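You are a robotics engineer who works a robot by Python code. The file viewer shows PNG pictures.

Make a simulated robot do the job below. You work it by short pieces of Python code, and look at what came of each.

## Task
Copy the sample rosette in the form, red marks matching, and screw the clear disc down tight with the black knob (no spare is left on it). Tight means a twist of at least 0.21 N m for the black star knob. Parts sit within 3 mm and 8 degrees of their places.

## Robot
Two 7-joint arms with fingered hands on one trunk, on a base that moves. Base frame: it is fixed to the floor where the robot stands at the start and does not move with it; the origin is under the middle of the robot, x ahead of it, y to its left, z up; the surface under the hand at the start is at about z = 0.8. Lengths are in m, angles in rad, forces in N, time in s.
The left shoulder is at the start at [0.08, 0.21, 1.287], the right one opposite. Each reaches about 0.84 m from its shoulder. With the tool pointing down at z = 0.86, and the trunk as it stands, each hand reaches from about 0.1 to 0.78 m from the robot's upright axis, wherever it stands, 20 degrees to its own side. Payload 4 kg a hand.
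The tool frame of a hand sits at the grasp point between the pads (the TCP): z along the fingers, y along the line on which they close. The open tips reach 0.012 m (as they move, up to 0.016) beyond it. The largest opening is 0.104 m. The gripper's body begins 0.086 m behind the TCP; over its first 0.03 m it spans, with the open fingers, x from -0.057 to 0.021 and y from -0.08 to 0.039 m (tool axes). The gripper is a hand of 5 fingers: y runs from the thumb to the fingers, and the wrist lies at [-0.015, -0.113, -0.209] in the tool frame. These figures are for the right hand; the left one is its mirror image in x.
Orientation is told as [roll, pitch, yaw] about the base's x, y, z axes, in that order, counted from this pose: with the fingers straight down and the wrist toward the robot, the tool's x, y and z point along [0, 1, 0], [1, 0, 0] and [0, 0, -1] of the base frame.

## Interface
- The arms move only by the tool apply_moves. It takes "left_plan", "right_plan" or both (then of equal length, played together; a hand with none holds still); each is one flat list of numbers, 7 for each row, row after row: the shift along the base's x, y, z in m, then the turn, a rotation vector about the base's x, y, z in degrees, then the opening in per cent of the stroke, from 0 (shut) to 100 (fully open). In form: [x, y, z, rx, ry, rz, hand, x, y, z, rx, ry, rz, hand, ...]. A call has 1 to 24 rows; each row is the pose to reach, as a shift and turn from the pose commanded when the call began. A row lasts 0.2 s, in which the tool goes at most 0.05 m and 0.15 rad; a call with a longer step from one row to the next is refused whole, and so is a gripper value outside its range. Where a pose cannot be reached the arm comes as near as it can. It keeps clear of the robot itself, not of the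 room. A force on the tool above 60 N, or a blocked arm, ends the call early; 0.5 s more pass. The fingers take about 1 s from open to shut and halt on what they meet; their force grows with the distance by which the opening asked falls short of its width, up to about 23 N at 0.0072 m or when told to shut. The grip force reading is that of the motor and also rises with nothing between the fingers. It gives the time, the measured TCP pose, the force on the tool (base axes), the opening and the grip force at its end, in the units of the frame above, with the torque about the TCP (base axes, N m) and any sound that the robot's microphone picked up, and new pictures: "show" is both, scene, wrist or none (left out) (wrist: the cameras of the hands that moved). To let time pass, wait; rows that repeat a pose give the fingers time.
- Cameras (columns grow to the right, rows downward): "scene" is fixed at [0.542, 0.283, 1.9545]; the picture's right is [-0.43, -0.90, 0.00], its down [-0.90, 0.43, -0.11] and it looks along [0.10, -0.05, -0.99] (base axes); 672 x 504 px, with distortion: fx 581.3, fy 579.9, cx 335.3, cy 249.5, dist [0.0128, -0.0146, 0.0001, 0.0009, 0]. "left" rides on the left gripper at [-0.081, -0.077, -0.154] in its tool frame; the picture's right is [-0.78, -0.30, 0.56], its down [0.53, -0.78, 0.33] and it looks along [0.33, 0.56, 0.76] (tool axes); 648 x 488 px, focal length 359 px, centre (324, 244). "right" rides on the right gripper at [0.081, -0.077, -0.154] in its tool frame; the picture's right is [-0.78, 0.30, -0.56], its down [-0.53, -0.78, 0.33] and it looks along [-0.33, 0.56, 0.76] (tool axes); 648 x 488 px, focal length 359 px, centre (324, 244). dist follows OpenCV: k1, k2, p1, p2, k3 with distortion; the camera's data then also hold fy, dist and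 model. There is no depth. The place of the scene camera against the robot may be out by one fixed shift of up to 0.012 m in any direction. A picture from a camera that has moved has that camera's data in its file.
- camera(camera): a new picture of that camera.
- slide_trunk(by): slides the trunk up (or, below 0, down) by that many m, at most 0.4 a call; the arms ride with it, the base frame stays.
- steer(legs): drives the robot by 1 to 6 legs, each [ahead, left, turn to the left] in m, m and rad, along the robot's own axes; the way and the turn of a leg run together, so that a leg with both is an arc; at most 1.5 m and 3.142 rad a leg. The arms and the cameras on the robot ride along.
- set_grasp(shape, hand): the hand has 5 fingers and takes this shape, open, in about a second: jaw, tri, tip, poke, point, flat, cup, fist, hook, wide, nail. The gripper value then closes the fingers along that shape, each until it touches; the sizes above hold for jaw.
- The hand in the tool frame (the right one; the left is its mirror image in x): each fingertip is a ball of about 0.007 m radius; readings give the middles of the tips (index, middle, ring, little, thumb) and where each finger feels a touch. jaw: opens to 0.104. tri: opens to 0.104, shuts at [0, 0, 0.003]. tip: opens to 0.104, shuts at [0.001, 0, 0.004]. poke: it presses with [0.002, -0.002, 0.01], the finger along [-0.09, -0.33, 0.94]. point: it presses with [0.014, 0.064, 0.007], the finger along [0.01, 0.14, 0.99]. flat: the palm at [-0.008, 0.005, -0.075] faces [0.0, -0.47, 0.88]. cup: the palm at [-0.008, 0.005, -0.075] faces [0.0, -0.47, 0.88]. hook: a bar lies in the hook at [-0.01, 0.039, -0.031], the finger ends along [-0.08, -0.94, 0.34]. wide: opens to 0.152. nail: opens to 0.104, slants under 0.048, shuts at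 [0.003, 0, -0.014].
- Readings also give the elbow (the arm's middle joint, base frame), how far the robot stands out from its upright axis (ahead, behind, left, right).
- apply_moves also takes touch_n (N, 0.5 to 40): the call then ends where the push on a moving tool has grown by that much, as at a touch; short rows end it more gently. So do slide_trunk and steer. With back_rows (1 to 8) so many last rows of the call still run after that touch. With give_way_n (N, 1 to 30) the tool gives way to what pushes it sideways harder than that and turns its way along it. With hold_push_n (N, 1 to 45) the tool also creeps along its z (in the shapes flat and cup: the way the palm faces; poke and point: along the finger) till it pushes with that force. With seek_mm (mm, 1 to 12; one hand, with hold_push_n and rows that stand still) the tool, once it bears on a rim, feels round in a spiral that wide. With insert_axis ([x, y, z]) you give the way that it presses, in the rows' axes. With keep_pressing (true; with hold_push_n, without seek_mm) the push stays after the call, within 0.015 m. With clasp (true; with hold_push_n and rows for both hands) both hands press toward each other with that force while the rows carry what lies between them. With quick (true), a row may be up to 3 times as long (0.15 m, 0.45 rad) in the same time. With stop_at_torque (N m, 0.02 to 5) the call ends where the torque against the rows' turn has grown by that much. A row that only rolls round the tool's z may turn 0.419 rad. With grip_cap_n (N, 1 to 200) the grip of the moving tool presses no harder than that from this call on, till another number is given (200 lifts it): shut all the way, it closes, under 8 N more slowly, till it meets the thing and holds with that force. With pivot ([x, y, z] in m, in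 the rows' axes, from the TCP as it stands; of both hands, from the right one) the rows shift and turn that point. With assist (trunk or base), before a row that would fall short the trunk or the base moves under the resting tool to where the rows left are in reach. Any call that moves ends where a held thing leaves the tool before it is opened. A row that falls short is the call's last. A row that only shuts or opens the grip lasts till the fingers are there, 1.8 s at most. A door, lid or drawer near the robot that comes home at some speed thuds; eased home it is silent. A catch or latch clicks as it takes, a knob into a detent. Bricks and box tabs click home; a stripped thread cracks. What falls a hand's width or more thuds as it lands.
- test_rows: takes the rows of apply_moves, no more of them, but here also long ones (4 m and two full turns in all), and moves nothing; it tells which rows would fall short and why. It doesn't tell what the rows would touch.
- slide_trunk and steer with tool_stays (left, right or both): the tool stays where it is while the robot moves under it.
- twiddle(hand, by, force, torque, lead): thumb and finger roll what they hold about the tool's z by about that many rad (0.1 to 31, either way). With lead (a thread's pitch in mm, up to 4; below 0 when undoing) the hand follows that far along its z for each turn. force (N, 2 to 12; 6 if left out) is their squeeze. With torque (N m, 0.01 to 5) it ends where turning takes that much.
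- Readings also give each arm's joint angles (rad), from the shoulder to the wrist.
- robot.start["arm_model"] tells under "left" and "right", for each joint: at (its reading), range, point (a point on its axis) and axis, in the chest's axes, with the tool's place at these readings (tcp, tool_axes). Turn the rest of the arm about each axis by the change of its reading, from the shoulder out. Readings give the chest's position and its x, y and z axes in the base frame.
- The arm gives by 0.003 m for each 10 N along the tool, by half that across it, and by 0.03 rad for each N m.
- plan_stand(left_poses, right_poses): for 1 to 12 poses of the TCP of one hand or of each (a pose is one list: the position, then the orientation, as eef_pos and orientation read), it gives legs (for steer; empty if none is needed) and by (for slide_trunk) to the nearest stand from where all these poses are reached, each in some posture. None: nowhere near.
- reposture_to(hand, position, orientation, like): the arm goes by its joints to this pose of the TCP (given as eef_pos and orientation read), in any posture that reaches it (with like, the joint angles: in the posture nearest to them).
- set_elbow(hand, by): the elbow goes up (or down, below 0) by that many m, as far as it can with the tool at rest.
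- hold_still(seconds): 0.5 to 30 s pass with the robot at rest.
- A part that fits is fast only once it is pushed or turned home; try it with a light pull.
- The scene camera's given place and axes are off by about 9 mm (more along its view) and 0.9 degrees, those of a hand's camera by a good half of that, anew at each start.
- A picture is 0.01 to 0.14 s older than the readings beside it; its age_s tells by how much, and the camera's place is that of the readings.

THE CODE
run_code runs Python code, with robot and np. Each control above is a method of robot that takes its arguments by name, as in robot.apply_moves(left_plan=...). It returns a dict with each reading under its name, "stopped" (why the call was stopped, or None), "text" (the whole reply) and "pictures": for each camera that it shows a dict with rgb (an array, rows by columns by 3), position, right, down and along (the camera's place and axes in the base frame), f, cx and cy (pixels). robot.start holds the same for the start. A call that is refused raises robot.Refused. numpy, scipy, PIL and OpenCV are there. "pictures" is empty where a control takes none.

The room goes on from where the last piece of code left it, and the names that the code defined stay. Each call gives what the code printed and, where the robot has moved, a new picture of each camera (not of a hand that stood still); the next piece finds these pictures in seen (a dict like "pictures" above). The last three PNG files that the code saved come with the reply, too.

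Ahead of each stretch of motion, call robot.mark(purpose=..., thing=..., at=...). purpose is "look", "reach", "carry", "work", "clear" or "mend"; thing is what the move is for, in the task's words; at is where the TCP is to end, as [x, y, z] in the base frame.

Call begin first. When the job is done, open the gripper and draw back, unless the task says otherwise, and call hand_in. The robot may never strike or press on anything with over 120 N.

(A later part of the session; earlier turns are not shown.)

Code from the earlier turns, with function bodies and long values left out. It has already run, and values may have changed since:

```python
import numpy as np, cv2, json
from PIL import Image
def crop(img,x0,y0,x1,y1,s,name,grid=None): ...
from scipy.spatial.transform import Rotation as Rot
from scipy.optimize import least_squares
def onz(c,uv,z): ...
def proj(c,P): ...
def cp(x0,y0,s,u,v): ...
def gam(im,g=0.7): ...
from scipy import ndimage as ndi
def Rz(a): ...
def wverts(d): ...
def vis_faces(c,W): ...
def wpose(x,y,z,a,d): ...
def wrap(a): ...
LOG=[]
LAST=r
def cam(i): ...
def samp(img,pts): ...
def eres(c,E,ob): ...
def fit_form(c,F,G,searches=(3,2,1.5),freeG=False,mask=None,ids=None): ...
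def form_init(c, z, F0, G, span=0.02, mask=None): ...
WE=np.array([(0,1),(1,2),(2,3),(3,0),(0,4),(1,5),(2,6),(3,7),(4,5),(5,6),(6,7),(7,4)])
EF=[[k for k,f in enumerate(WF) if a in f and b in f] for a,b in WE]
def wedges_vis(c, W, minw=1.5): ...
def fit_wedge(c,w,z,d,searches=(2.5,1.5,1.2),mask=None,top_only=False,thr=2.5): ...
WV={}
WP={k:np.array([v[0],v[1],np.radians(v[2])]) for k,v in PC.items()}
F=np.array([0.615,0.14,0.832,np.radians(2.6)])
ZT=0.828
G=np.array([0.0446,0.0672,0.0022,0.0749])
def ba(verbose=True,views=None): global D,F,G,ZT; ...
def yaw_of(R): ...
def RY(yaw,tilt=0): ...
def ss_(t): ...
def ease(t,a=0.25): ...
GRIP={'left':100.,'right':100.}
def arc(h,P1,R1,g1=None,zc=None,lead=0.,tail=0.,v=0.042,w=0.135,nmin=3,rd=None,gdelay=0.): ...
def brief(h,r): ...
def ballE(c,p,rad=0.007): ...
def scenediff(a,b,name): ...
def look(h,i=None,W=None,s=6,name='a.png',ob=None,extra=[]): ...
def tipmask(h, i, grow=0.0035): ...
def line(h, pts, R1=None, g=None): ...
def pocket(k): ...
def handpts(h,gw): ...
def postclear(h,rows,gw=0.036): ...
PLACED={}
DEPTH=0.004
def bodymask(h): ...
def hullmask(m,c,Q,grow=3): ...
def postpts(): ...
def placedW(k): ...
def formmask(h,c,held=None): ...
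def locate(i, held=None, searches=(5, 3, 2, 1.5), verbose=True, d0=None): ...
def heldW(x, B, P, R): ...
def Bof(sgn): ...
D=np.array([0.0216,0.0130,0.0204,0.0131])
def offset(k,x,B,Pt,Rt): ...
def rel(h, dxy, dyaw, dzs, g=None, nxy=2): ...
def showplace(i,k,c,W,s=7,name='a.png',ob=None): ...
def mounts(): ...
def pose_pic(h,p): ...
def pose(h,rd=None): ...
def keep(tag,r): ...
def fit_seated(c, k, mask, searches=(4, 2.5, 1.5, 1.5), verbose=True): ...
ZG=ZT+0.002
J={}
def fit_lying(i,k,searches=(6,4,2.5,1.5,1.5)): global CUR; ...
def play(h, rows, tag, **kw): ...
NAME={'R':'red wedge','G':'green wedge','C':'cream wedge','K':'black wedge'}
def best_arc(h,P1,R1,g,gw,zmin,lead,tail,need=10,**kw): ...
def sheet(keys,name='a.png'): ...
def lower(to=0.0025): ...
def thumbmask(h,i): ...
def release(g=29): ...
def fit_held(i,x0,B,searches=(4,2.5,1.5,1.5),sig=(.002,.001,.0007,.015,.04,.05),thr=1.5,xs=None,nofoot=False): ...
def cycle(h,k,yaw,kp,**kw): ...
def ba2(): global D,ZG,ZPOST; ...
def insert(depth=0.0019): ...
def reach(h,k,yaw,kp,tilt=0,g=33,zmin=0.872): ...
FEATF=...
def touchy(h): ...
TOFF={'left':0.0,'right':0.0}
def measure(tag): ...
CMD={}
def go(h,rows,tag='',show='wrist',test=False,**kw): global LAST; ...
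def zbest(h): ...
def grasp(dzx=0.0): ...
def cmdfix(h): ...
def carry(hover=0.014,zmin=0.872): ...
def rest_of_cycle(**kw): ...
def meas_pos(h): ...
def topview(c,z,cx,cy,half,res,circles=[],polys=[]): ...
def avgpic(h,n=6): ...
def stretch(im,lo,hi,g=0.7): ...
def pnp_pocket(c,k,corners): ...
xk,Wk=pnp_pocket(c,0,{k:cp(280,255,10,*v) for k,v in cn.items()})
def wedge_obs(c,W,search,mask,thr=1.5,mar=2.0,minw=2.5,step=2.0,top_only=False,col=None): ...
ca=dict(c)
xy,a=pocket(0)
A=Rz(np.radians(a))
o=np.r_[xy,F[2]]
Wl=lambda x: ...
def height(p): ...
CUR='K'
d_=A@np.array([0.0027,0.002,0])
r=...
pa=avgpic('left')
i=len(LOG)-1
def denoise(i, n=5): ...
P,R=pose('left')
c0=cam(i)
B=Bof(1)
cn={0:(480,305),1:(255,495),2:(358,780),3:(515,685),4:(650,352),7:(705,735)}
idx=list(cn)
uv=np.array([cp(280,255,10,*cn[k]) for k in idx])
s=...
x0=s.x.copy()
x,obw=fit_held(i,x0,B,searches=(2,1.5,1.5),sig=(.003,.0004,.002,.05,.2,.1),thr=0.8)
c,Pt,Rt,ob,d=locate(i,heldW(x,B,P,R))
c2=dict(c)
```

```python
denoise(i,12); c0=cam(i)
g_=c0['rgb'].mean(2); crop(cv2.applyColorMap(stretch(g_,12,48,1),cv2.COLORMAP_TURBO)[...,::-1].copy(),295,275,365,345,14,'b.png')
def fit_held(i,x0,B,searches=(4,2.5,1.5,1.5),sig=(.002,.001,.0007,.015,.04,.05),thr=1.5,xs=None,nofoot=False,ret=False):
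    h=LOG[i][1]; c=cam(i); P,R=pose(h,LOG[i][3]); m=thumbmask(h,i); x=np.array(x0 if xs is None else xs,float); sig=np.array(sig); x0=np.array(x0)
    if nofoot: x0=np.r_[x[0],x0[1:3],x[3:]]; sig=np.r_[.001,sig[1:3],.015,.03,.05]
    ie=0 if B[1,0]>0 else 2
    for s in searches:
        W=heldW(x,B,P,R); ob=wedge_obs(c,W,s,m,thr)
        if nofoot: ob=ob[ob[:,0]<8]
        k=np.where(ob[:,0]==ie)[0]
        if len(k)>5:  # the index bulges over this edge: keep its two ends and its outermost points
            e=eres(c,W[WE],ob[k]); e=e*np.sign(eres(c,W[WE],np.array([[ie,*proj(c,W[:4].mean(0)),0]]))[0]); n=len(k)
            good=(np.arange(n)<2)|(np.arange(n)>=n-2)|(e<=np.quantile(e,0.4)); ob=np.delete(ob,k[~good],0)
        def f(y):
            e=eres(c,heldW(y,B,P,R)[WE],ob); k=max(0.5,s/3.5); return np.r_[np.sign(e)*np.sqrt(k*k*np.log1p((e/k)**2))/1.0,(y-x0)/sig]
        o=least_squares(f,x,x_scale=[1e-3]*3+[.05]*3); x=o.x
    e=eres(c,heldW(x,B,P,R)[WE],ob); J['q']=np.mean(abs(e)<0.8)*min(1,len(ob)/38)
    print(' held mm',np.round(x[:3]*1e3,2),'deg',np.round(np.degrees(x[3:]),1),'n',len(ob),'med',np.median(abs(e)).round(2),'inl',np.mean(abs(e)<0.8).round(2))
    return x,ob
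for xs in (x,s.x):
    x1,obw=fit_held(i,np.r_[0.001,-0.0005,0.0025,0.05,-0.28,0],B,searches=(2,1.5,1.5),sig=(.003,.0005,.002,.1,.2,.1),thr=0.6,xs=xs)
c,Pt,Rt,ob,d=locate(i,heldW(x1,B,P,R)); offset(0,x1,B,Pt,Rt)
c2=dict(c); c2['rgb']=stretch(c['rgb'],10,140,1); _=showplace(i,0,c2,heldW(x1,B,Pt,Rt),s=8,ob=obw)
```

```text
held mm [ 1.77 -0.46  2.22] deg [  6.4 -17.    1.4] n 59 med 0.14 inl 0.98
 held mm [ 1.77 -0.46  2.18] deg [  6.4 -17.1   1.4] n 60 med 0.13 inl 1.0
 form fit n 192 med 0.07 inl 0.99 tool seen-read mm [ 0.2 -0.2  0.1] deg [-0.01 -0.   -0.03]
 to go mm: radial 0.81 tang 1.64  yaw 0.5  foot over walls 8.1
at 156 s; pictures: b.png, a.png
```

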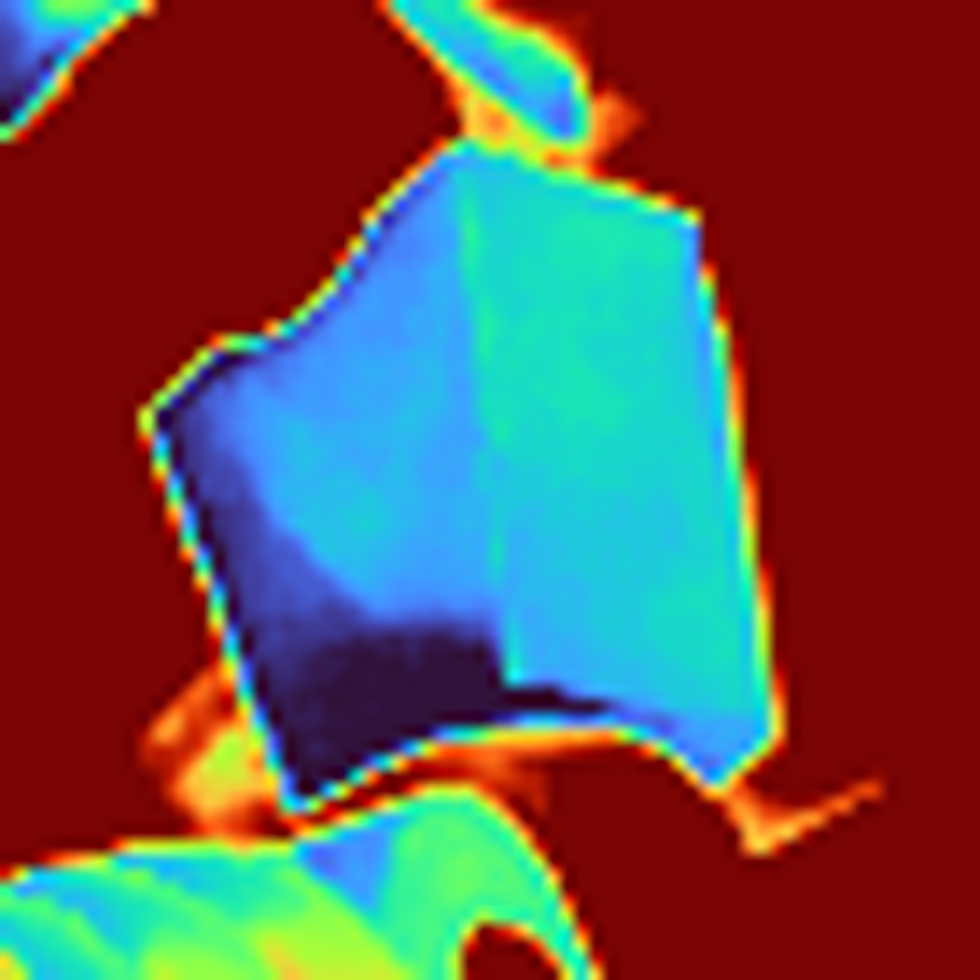

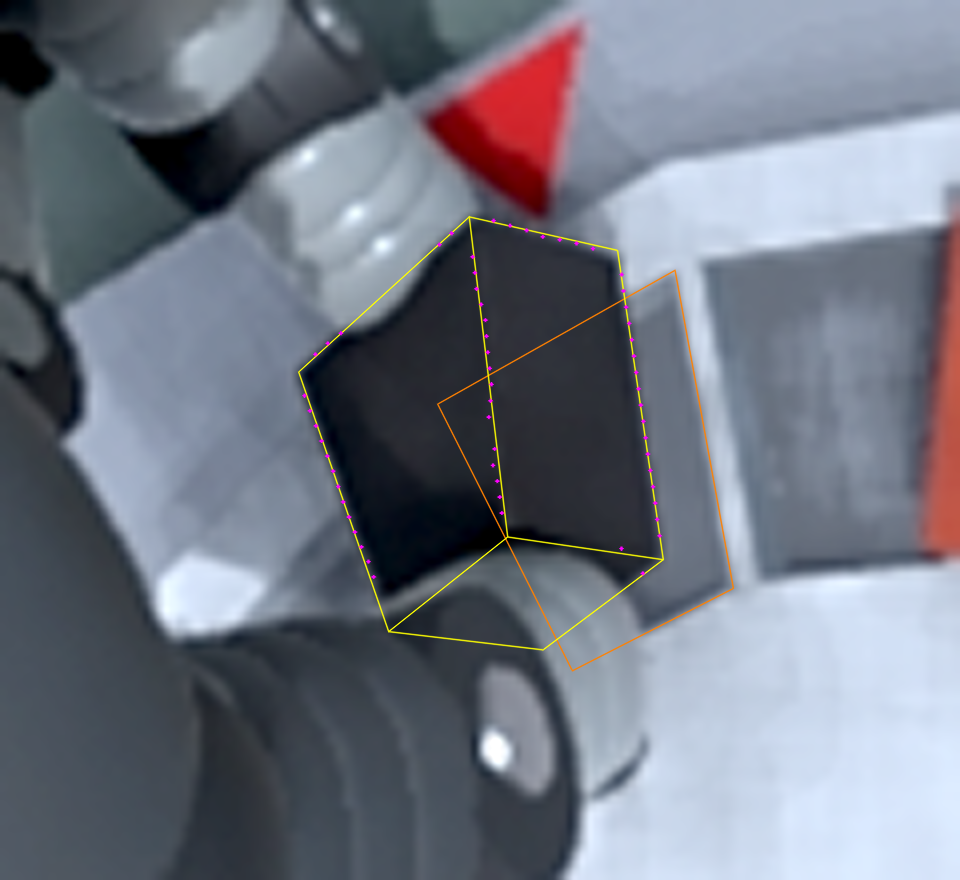

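```python
x=x1.copy(); x[3]=np.radians(7.2)
def level_pose(x,B,k,Rtool,hz):
    xy,a=pocket(k); W=heldW(x,B,np.zeros(3),Rtool); ax=W[4]+W[5]-W[6]-W[7]
    R1=Rz(np.radians(wrap(a-np.degrees(np.arctan2(ax[1],ax[0])))))@Rtool; return np.r_[xy,F[2]+hz]-heldW(x,B,np.zeros(3),R1)[4:].mean(0),R1
def footprint(k,W):
    xy,a=pocket(k); print(' foot (radial,tang,height) mm',np.round((W[4:]-np.r_[xy,F[2]])@Rz(np.radians(a))*1e3,1).tolist())
Rn=Rt@Rot.from_rotvec(np.radians([-2.5,14.5,0])).as_matrix(); P1,R1=level_pose(x,B,0,Rn,0.0035); footprint(0,heldW(x,B,P1,R1))
rv=np.degrees(Rot.from_matrix(R1@Rt.T).as_rotvec()); dp=P1-Pt; print(rv,dp)
rows=[np.r_[dp[:2]*f,dp[2]*g_,rv*f,0] for f,g_ in((0.2,0),(0.6,0.1),(0.95,0.5),(1,1))]
print(postclear('left',np.array(rows),0.02))
r=go('left',rows,'level K3'); i=len(LOG)-1; denoise(i,8)
def remeasure(x,B,k,sig=(.002,.0005,.0008,.03,.04,.05),nofoot=False):
    i=len(LOG)-1; h=LOG[i][1]; ty=touchy(h); x0=x.copy(); print(' touch y',ty)
    if ty is not None: x0[1]=0.5*(x0[1]+ty+TOFF[h])
    x,obw=fit_held(i,x0,B,searches=(2.5,1.5,1.5),sig=sig,thr=0.8,nofoot=nofoot); P,R=pose(h)
    c,Pt,Rt,ob,d=locate(i,heldW(x,B,P,R)); off=offset(k,x,B,Pt,Rt); W=heldW(x,B,Pt,Rt); footprint(k,W)
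    c2=dict(c); c2['rgb']=stretch(c['rgb'],10,140,1); _=showplace(i,k,c2,W,s=8,ob=obw); u=proj(c,W).mean(0).astype(int); crop(stretch(c['rgb'],10,130),u[0]-45,u[1]-45,u[0]+45,u[1]+45,10,'b.png')
    return x,off
x,off=remeasure(x,B,0)
```

```text
foot (radial,tang,height) mm [[10.8, -10.2, 3.0], [10.7, 10.2, 2.1], [-10.8, 6.5, 4.2], [-10.7, -6.5, 4.7]]
[14.64314399 -1.44243023 -0.93574601] [ 0.000537   -0.0021056  -0.00449417]
[15 14 14 14]
left t 156.9 stop None pos [0.6679, 0.144, 0.8478] ori [14.4 -2.3  3.4] F [-0.9, -0.6, 0.1] w 0.0151 gf 5.2
 touch y -0.0011999999999999997
 held mm [ 1.41 -0.54  2.15] deg [  6.6 -14.2   0.5] n 62 med 0.16 inl 0.97
 form fit n 179 med 0.05 inl 0.99 tool seen-read mm [ 1.  -0.3  0.3] deg [-0.02  0.01 -0.07]
 to go mm: radial -0.15 tang -0.66  yaw -1.0  foot over walls 4.1
 foot (radial,tang,height) mm [[11.1, -9.4, 3.2], [10.7, 11.0, 3.3], [-10.7, 7.0, 4.9], [-10.5, -6.0, 4.8]]
at 157 s; pictures: scene, left, a.png, b.png
```

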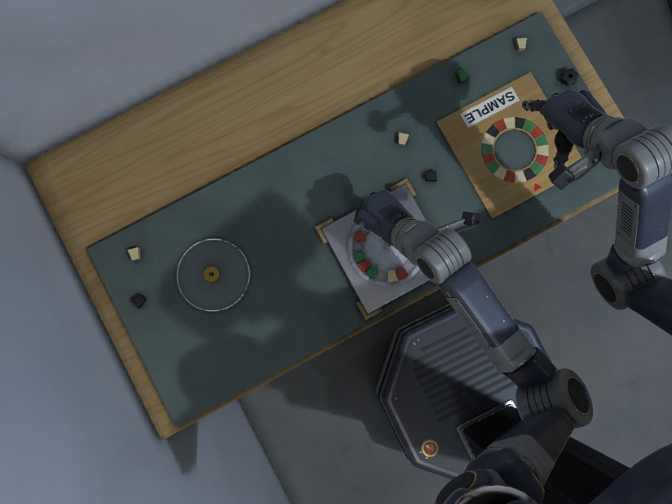

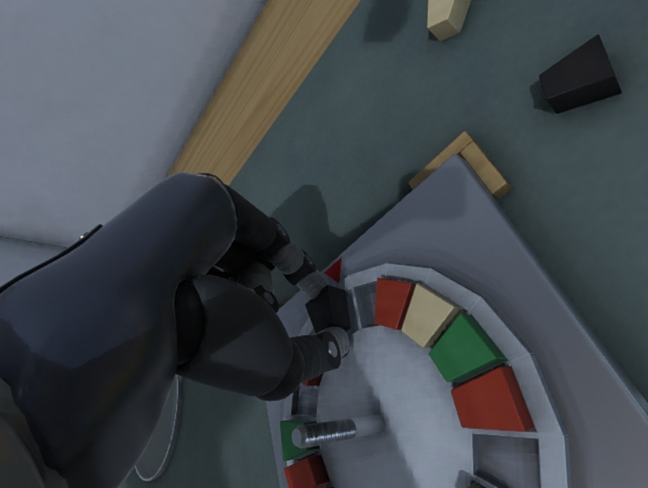

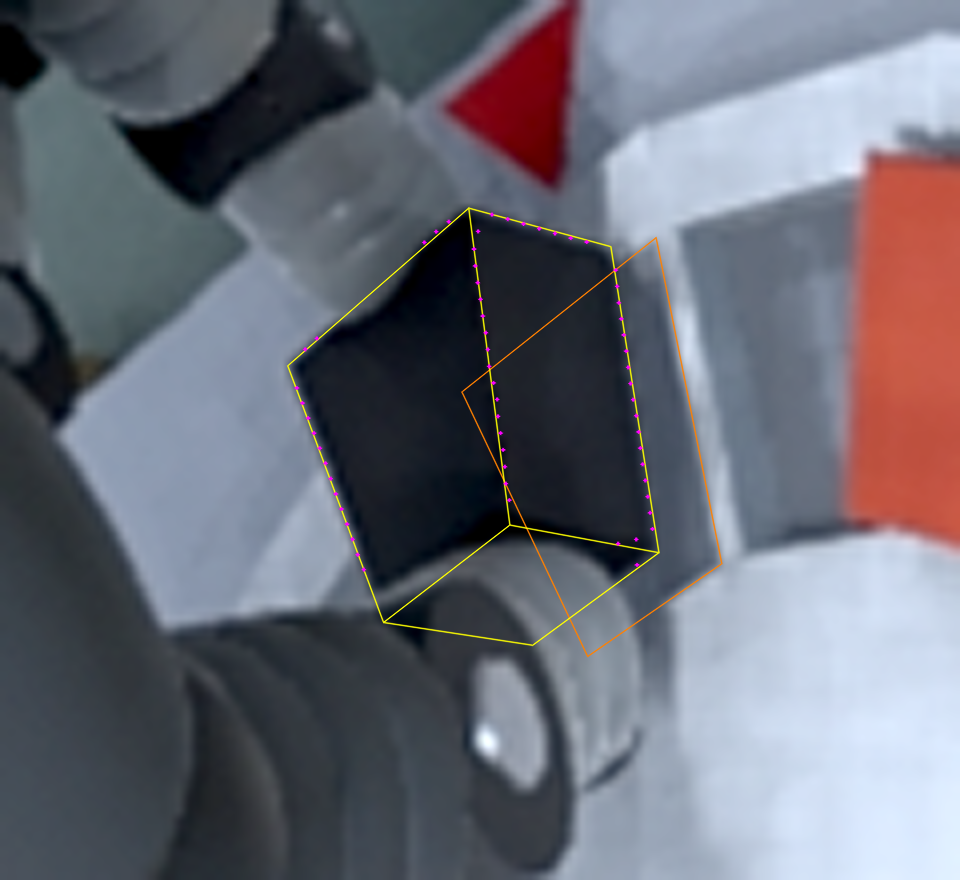

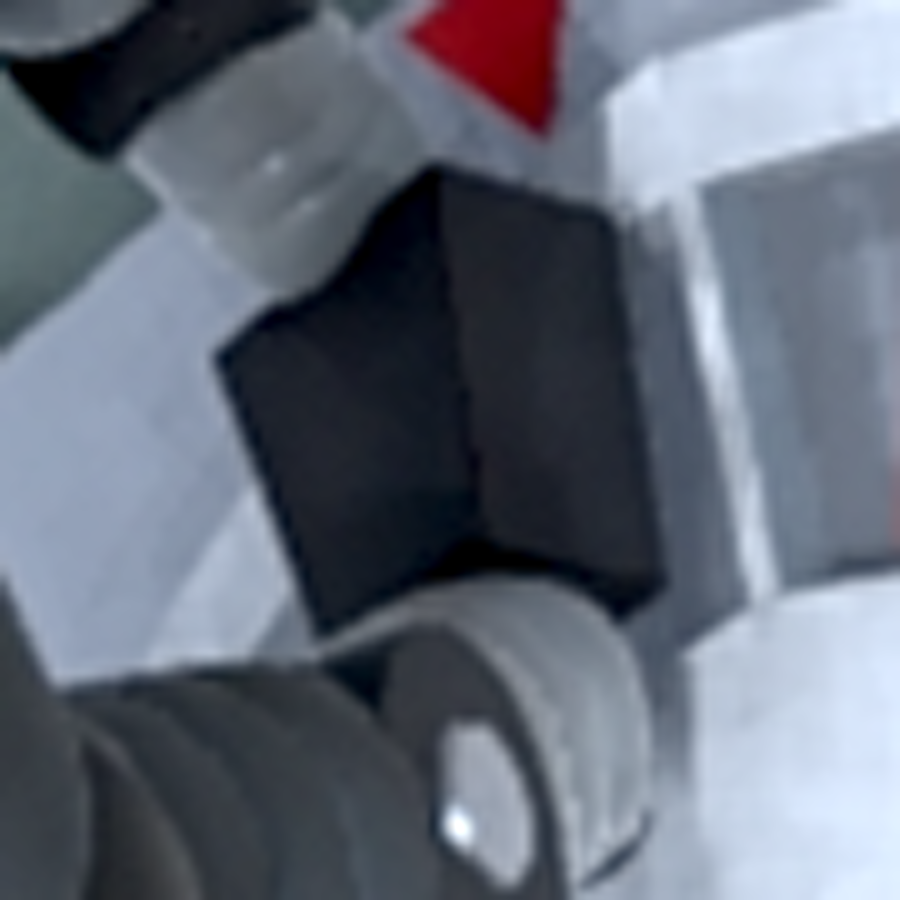

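```python
dxy,dyaw,hz,bot=off
r=go('left',rel('left',dxy*0.55,dyaw*0.7,[-0.0004,-0.0018,-0.0032,-0.0044,-0.0054],nxy=1),'in K3',touch_n=4); denoise(len(LOG)-1,8)
x,off=remeasure(x,B,0,nofoot=True)
```

```text
left t 158.1 stop None pos [0.6668, 0.144, 0.8425] ori [14.4 -2.2  2.9] F [-0.2, 0.0, 4.1] w 0.0152 gf 4.9
 touch y -0.0023500000000000005
 held mm [ 1.17 -1.09  1.61] deg [  6.4 -13.1   0.1] n 43 med 0.11 inl 0.95
 form fit n 151 med 0.05 inl 0.99 tool seen-read mm [-1.   0.4 -0.8] deg [-0.05  0.02  0.03]
 to go mm: radial 0.58 tang 0.85  yaw -0.9  foot over walls 0.1
 foot (radial,tang,height) mm [[10.3, -10.9, -0.9], [10.1, 9.5, -0.4], [-11.4, 5.5, 1.0], [-11.3, -7.5, 0.7]]
at 158 s; pictures: scene, left, a.png, b.png
```

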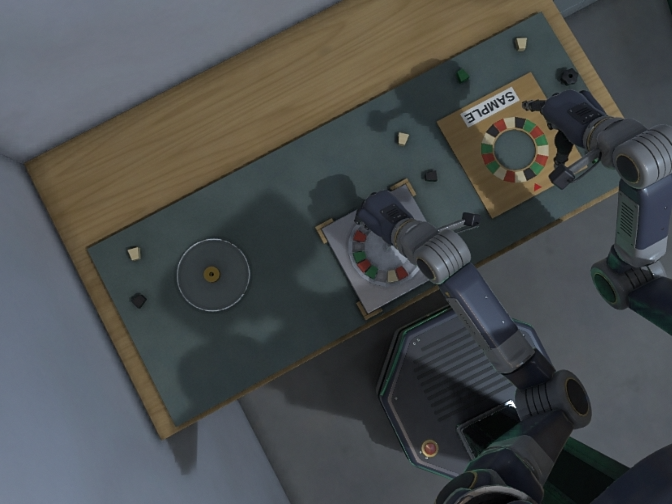

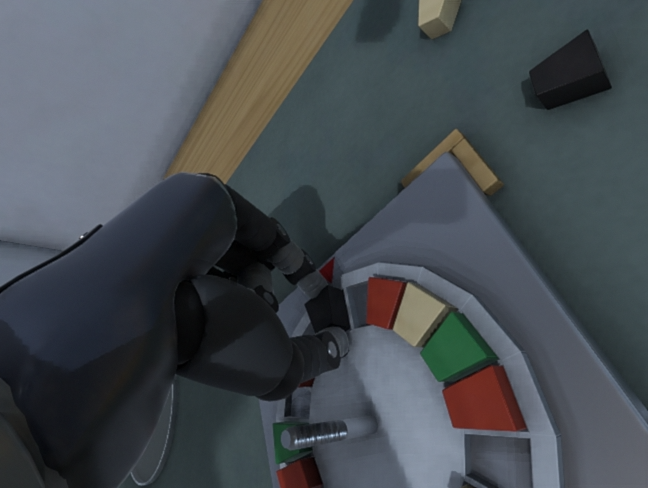

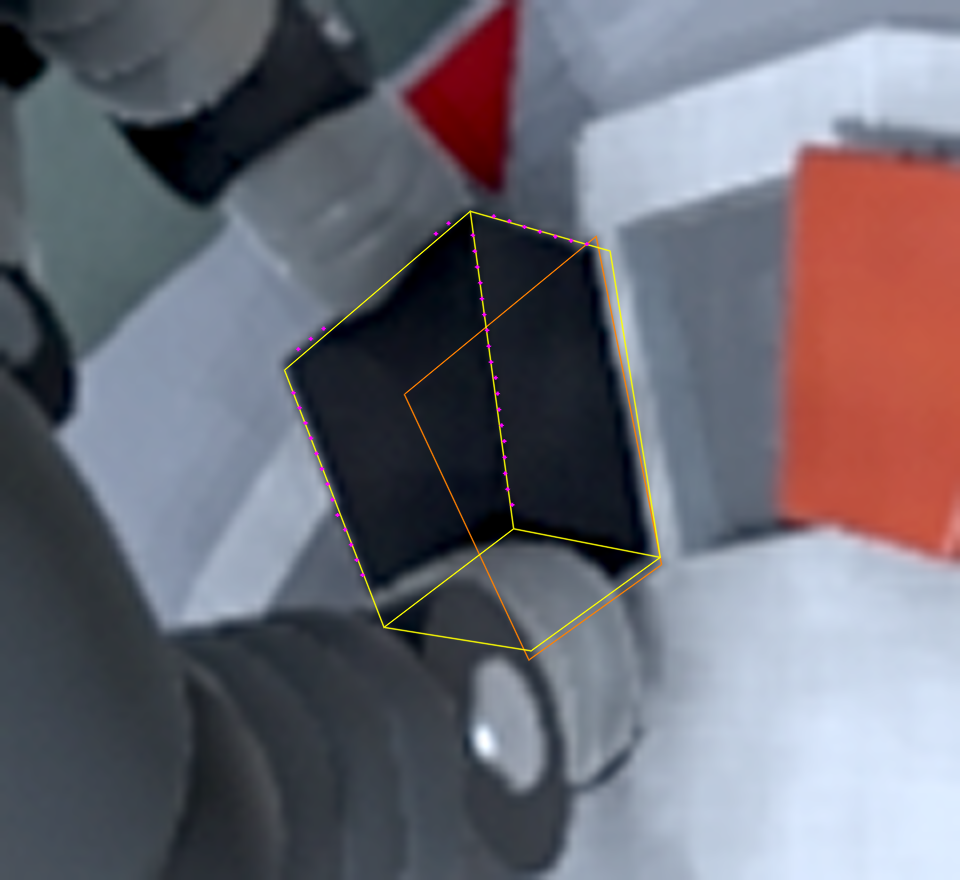

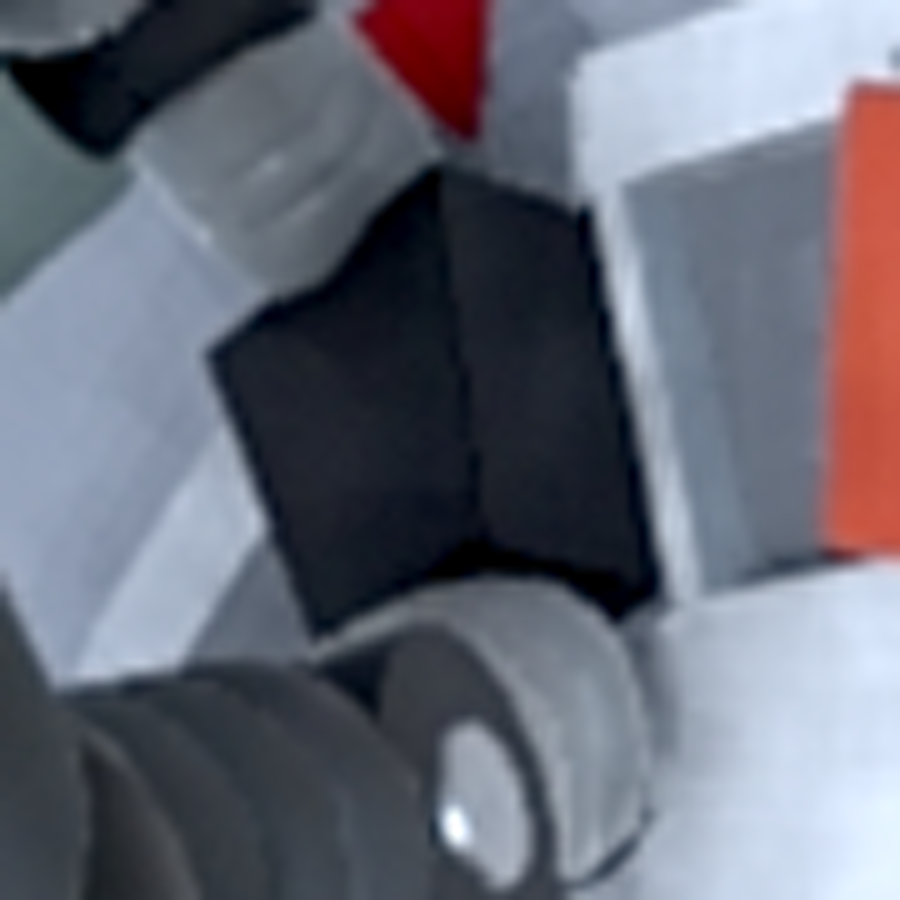

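```python
d_=A@np.array([0.0005,0.0008,0])
r=go('left',[[d_[0]*0.3,d_[1]*0.3,0.0007,0,0,-0.5,0],[d_[0],d_[1],0.0006,0,0,-0.5,0]],'in K3'); denoise(len(LOG)-1,8)
x=np.r_[0.0014,-0.0006,0.0021,x[3:]]; sv_=touchy; touchy=lambda h:None
x,off=remeasure(x,B,0,nofoot=True); touchy=sv_
```

```text
left t 158.6 stop None pos [0.6672, 0.1444, 0.8425] ori [14.4 -2.2  2.4] F [-0.1, -1.2, 1.7] w 0.0152 gf 5.4
 touch y None
 held mm [ 1.42 -0.57  2.14] deg [  6.3 -13.2   0.2] n 43 med 0.17 inl 1.0
 form fit n 161 med 0.05 inl 0.99 tool seen-read mm [ 0.3 -0.9 -0. ] deg [-0.05 -0.02 -0.07]
 to go mm: radial -0.40 tang 0.21  yaw -0.2  foot over walls -0.3
 foot (radial,tang,height) mm [[11.2, -10.4, -1.3], [11.1, 10.0, -0.9], [-10.4, 6.2, 0.6], [-10.4, -6.8, 0.3]]
at 159 s; pictures: scene, a.png, b.png
```

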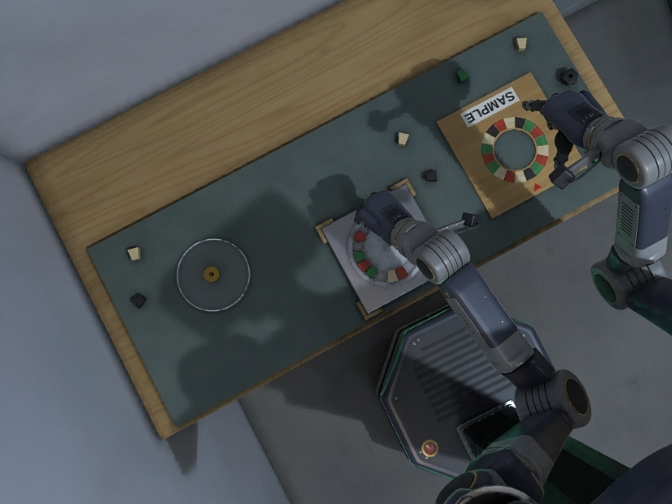

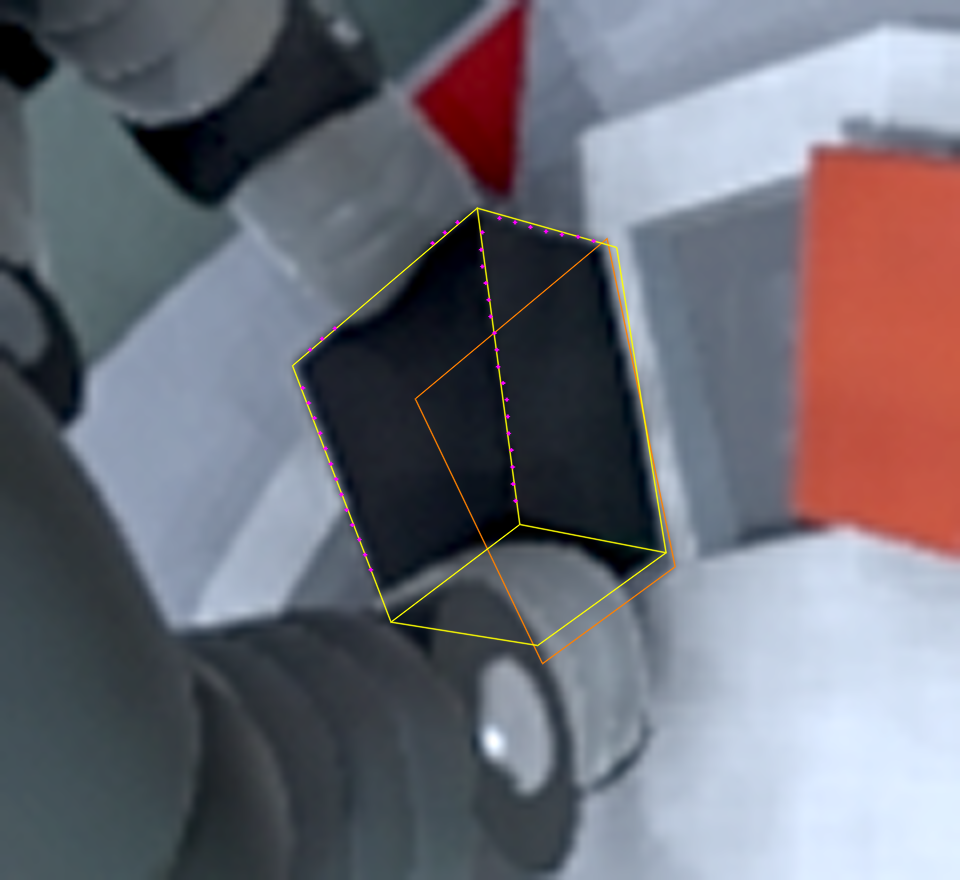

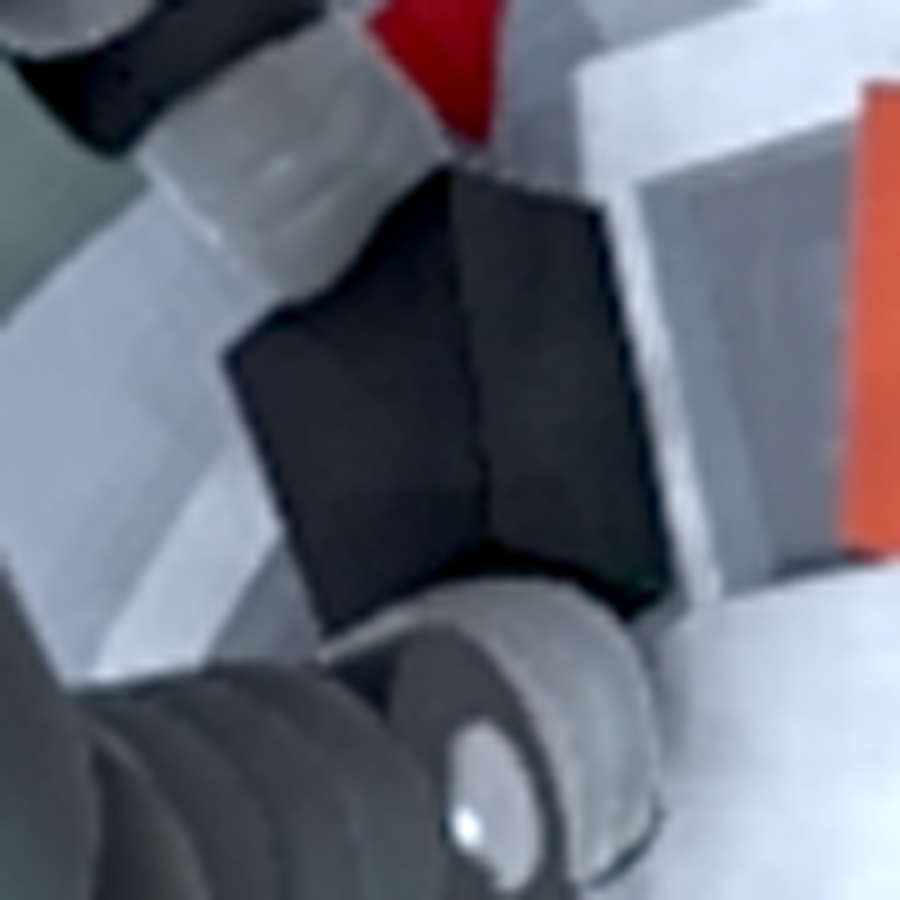

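```python
def release(g=29):
    h,kp=J['h'],J['kp']; robot.mark(purpose='clear',thing=NAME[J['k'][0]],at=[*map(float,pocket(kp)[0]),0.87])
    r=go(h,[[0,0,0,0,0,0,g]],'open '+J['k'])
    i=len(LOG)-1; denoise(i,3); c,Pt,Rt,ob,d=locate(i,placedW(kp),verbose=False)
    x,ob,W=fit_seated(c,kp,thumbmask(h,i)); J['im_op']=showplace(i,kp,c,W,s=4,name=None)
    ok=x is not None and abs(x[2])<0.0013 and np.degrees(abs(x[3:5]).max())<4.5 and len(ob)>35
    if ok: PLACED[kp]=J['k']
    print(' seated:',ok); return ok
release(); sheet(['im_op']); crop(stretch(LOG[-1][2]['rgb'],10,130),285,268,375,358,10,'b.png')
```

```text
left t 160.1 stop None pos [0.6674, 0.1451, 0.8435] ori [14.6 -2.2  2.4] F [0.5, 0.0, 1.9] w 0.0299 gf 0.0
 seat 0 mm [ 0.24 -0.08 -0.21] deg [-0.6 -0.6  0.4] top over walls 8.9 n 39 med 0.08
 seated: True
at 160 s; pictures: scene, left, a.png, b.png
```

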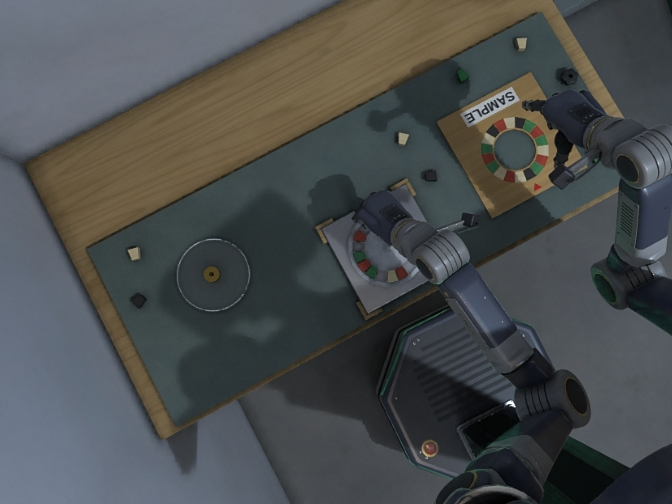

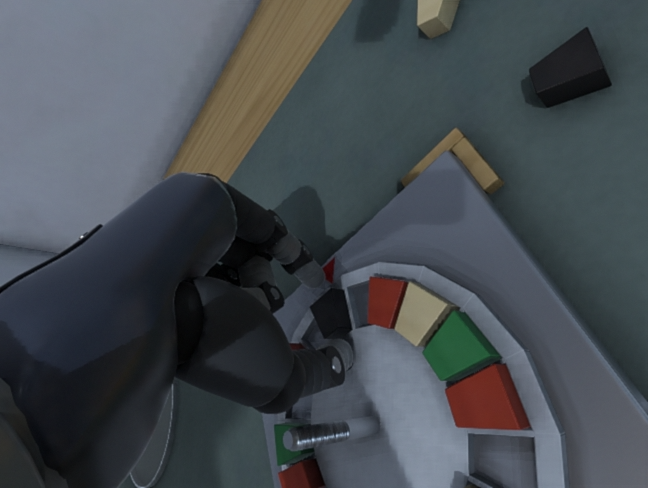

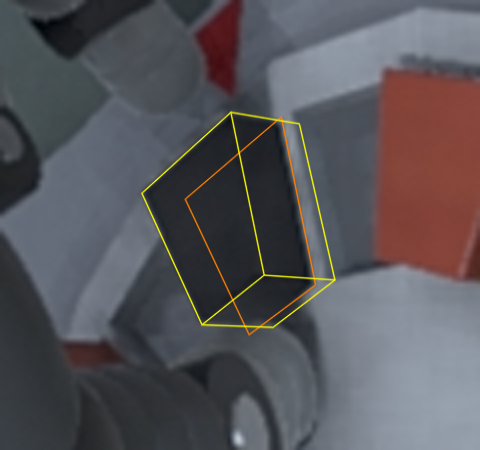

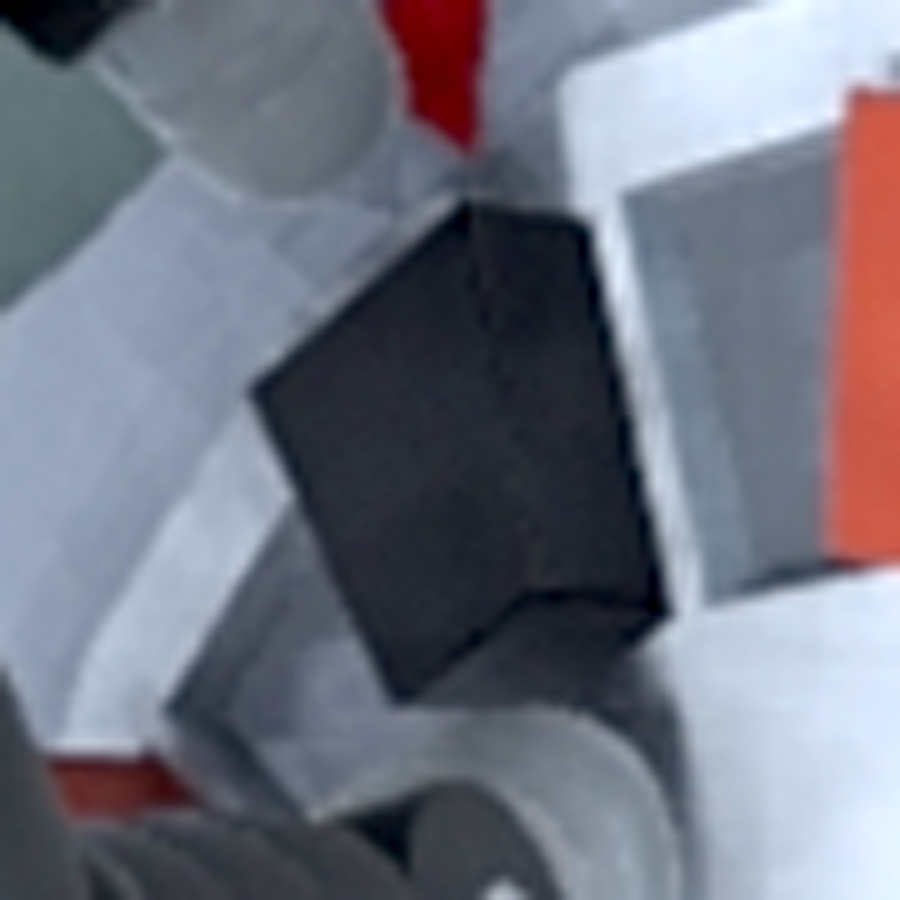

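```python
def pad(a,n): return np.vstack([a,np.repeat(a[-1:],n-len(a),0)])
def go2(rl,rr,tag,test=False,**kw):
    global LAST
    n=max(len(rl),len(rr)); rl=pad(rl,n); rr=pad(rr,n); fl=lambda a:[float(round(x,5)) for x in a.ravel()]
    t=robot.test_rows(left_plan=fl(rl),right_plan=fl(rr))
    if test or 'every row is in reach' not in t['text']: print(t['text']); return None
    r=robot.apply_moves(left_plan=fl(rl),right_plan=fl(rr),show='wrist',**kw); LAST=r; keep(tag,r)
    for h,rows in(('left',rl),('right',rr)):
        GRIP[h]=rows[-1,6]; brief(h,r); m=meas_pos(h)
        CMD[h]=[m,1] if r['stopped'] or h not in CMD else [CMD[h][0]+rows[-1,:3]+(m-CMD[h][0]-rows[-1,:3])/3,3]
    return r
DISC=onz(cam(0),cp(160,220,9,464,488),0.836); print(DISC)
k='G2'; w=WP[k]; CMD['right']=[meas_pos('right'),1]
rl=arc('left',[DISC[0],DISC[1],0.895],RY(-10),50,zc=0.90,lead=1.3,tail=0,w=0.145,v=0.046,gdelay=2); print(postclear('left',rl,0.031))
rr=arc('right',[w[0],w[1],0.853],RY(np.degrees(w[2])),33,tail=1,nmin=len(rl))
J.clear(); J.update(h='right',k=k,kp=1,sgn=1,tilt=0,g=33)
robot.mark(purpose='reach',thing='green wedge',at=[float(w[0]),float(w[1]),float(ZG)])
r=go2(rl,rr,'pre G2'); print([(j,l[:2]) for j,l in list(enumerate(LOG))[-2:]], r['left_elbow'])
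ir=[j for j in (len(LOG)-2,len(LOG)-1) if LOG[j][1]=='right'][0]; il=2*len(LOG)-3-ir
if ir!=len(LOG)-1: LOG[ir],LOG[il]=LOG[il],LOG[ir]; ir,il=il,ir
J['w'],ob=fit_lying(ir,k); WV[ir,k]=ob; _=look('right',ir,wpose(*J['w'][:2],ZT,J['w'][2],D)); print(r['right_fingertips'])
```

```text
[0.70855232 0.47046254 0.836     ]
[  9  16  29  48  82 124 168 213 256 295 317]
left t 163.4 stop None pos [0.7087, 0.4701, 0.8976] ori [ 0.1 -0.2 -9.9] F [0.2, 0.2, 0.2] w 0.0515 gf 0.0
right t 163.4 stop None pos [0.595, -0.3116, 0.8544] ori [ 0.  -0.2  1.1] F [0.7, -0.1, -0.4] w 0.0326 gf 0.1
[(92, ('pre G2', 'right')), (93, ('pre G2', 'left'))] [0.4863, 0.2269, 1.0596]
 lying G2 [ 0.5954 -0.3129] 1.5 vs expected [ 0.4 -0.8] 0.5 n 72 inl 1.0
[[0.0, 0.024, 0.0032], [-0.0091, -0.0038, -0.0469], [-0.0249, -0.0068, -0.0561], [-0.0361, -0.0088, -0.0622], [0.0002, -0.0252, 0.0029]]
at 163 s; pictures: scene, right, left, a.png
```

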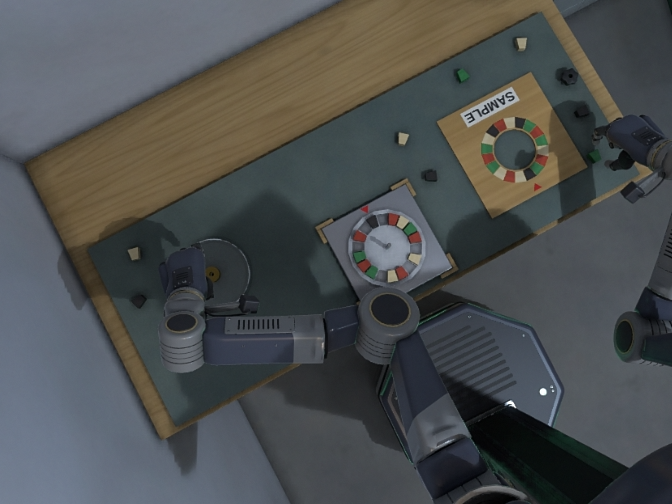

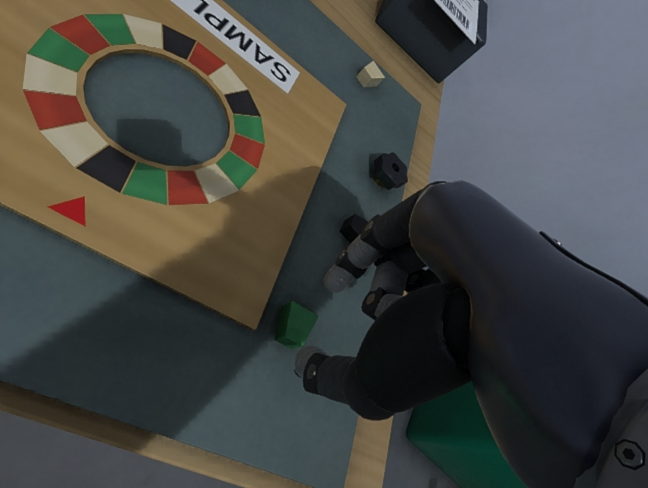

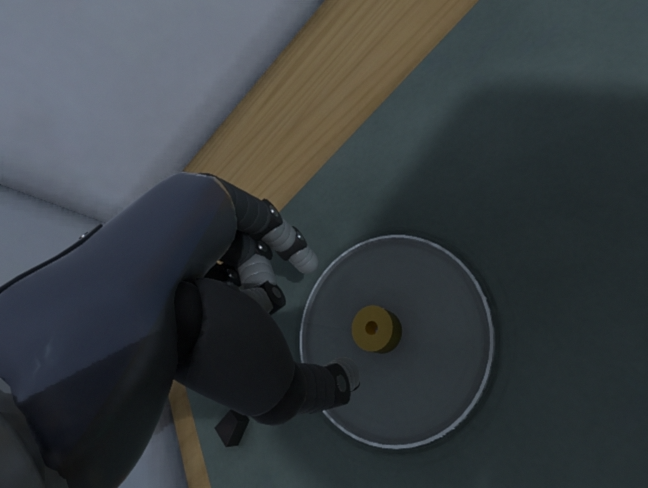

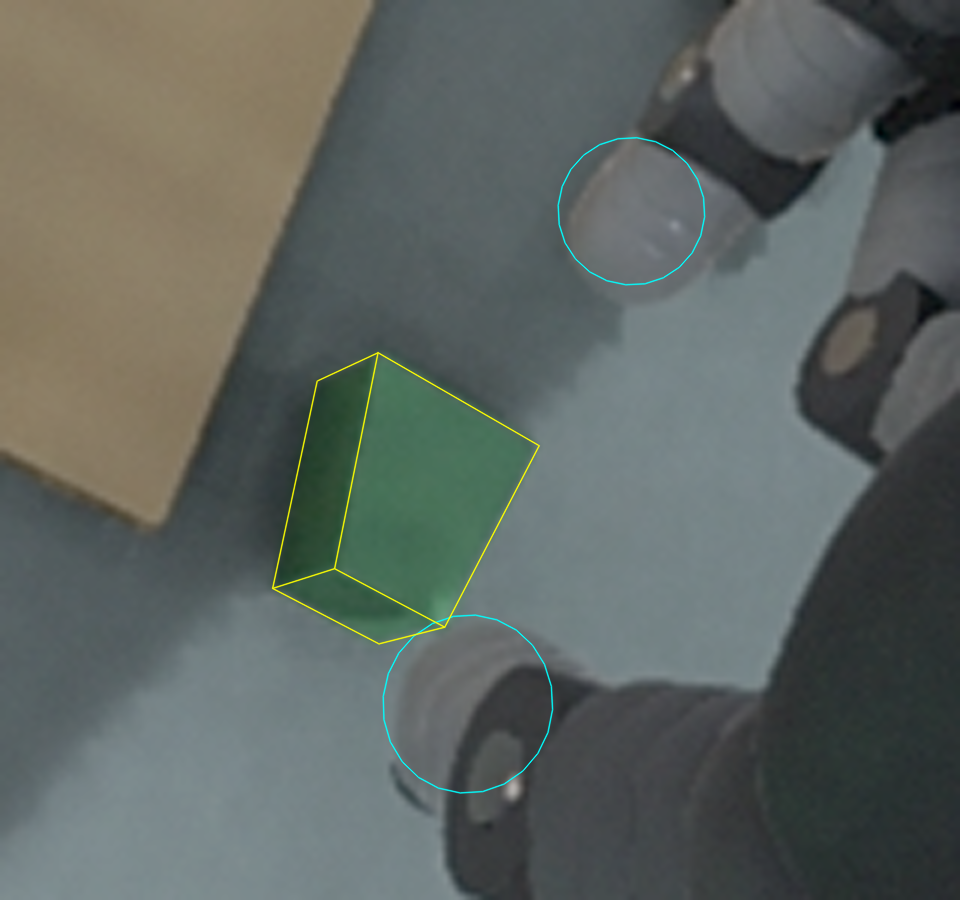

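```python
Lm=LOG[8][2]['rgb']; Rm_=LOG[7][2]['rgb'][:,::-1]
a_=gam(Lm,0.5); b_=gam(Rm_,0.5)
Image.fromarray(np.hstack([cv2.resize(a_[160:488,0:400],None,fx=2,fy=2,interpolation=cv2.INTER_CUBIC),cv2.resize(b_[160:488,0:400],None,fx=2,fy=2,interpolation=cv2.INTER_CUBIC)])).save('a.png')
def gradim(im): g=cv2.GaussianBlur(np.log(im.astype(np.float32).mean(2)+6),(0,0),0.8); return np.hypot(cv2.Sobel(g,cv2.CV_32F,1,0),cv2.Sobel(g,cv2.CV_32F,0,1))
ga,gb=gradim(Lm),gradim(Rm_); Image.fromarray(cv2.resize(np.clip(np.dstack([ga,gb,gb])*200,0,255).astype(np.uint8)[160:488,0:400],None,fx=3,fy=3,interpolation=cv2.INTER_CUBIC)).save('b.png')
```

```text
at 163 s; pictures: a.png, b.png
```

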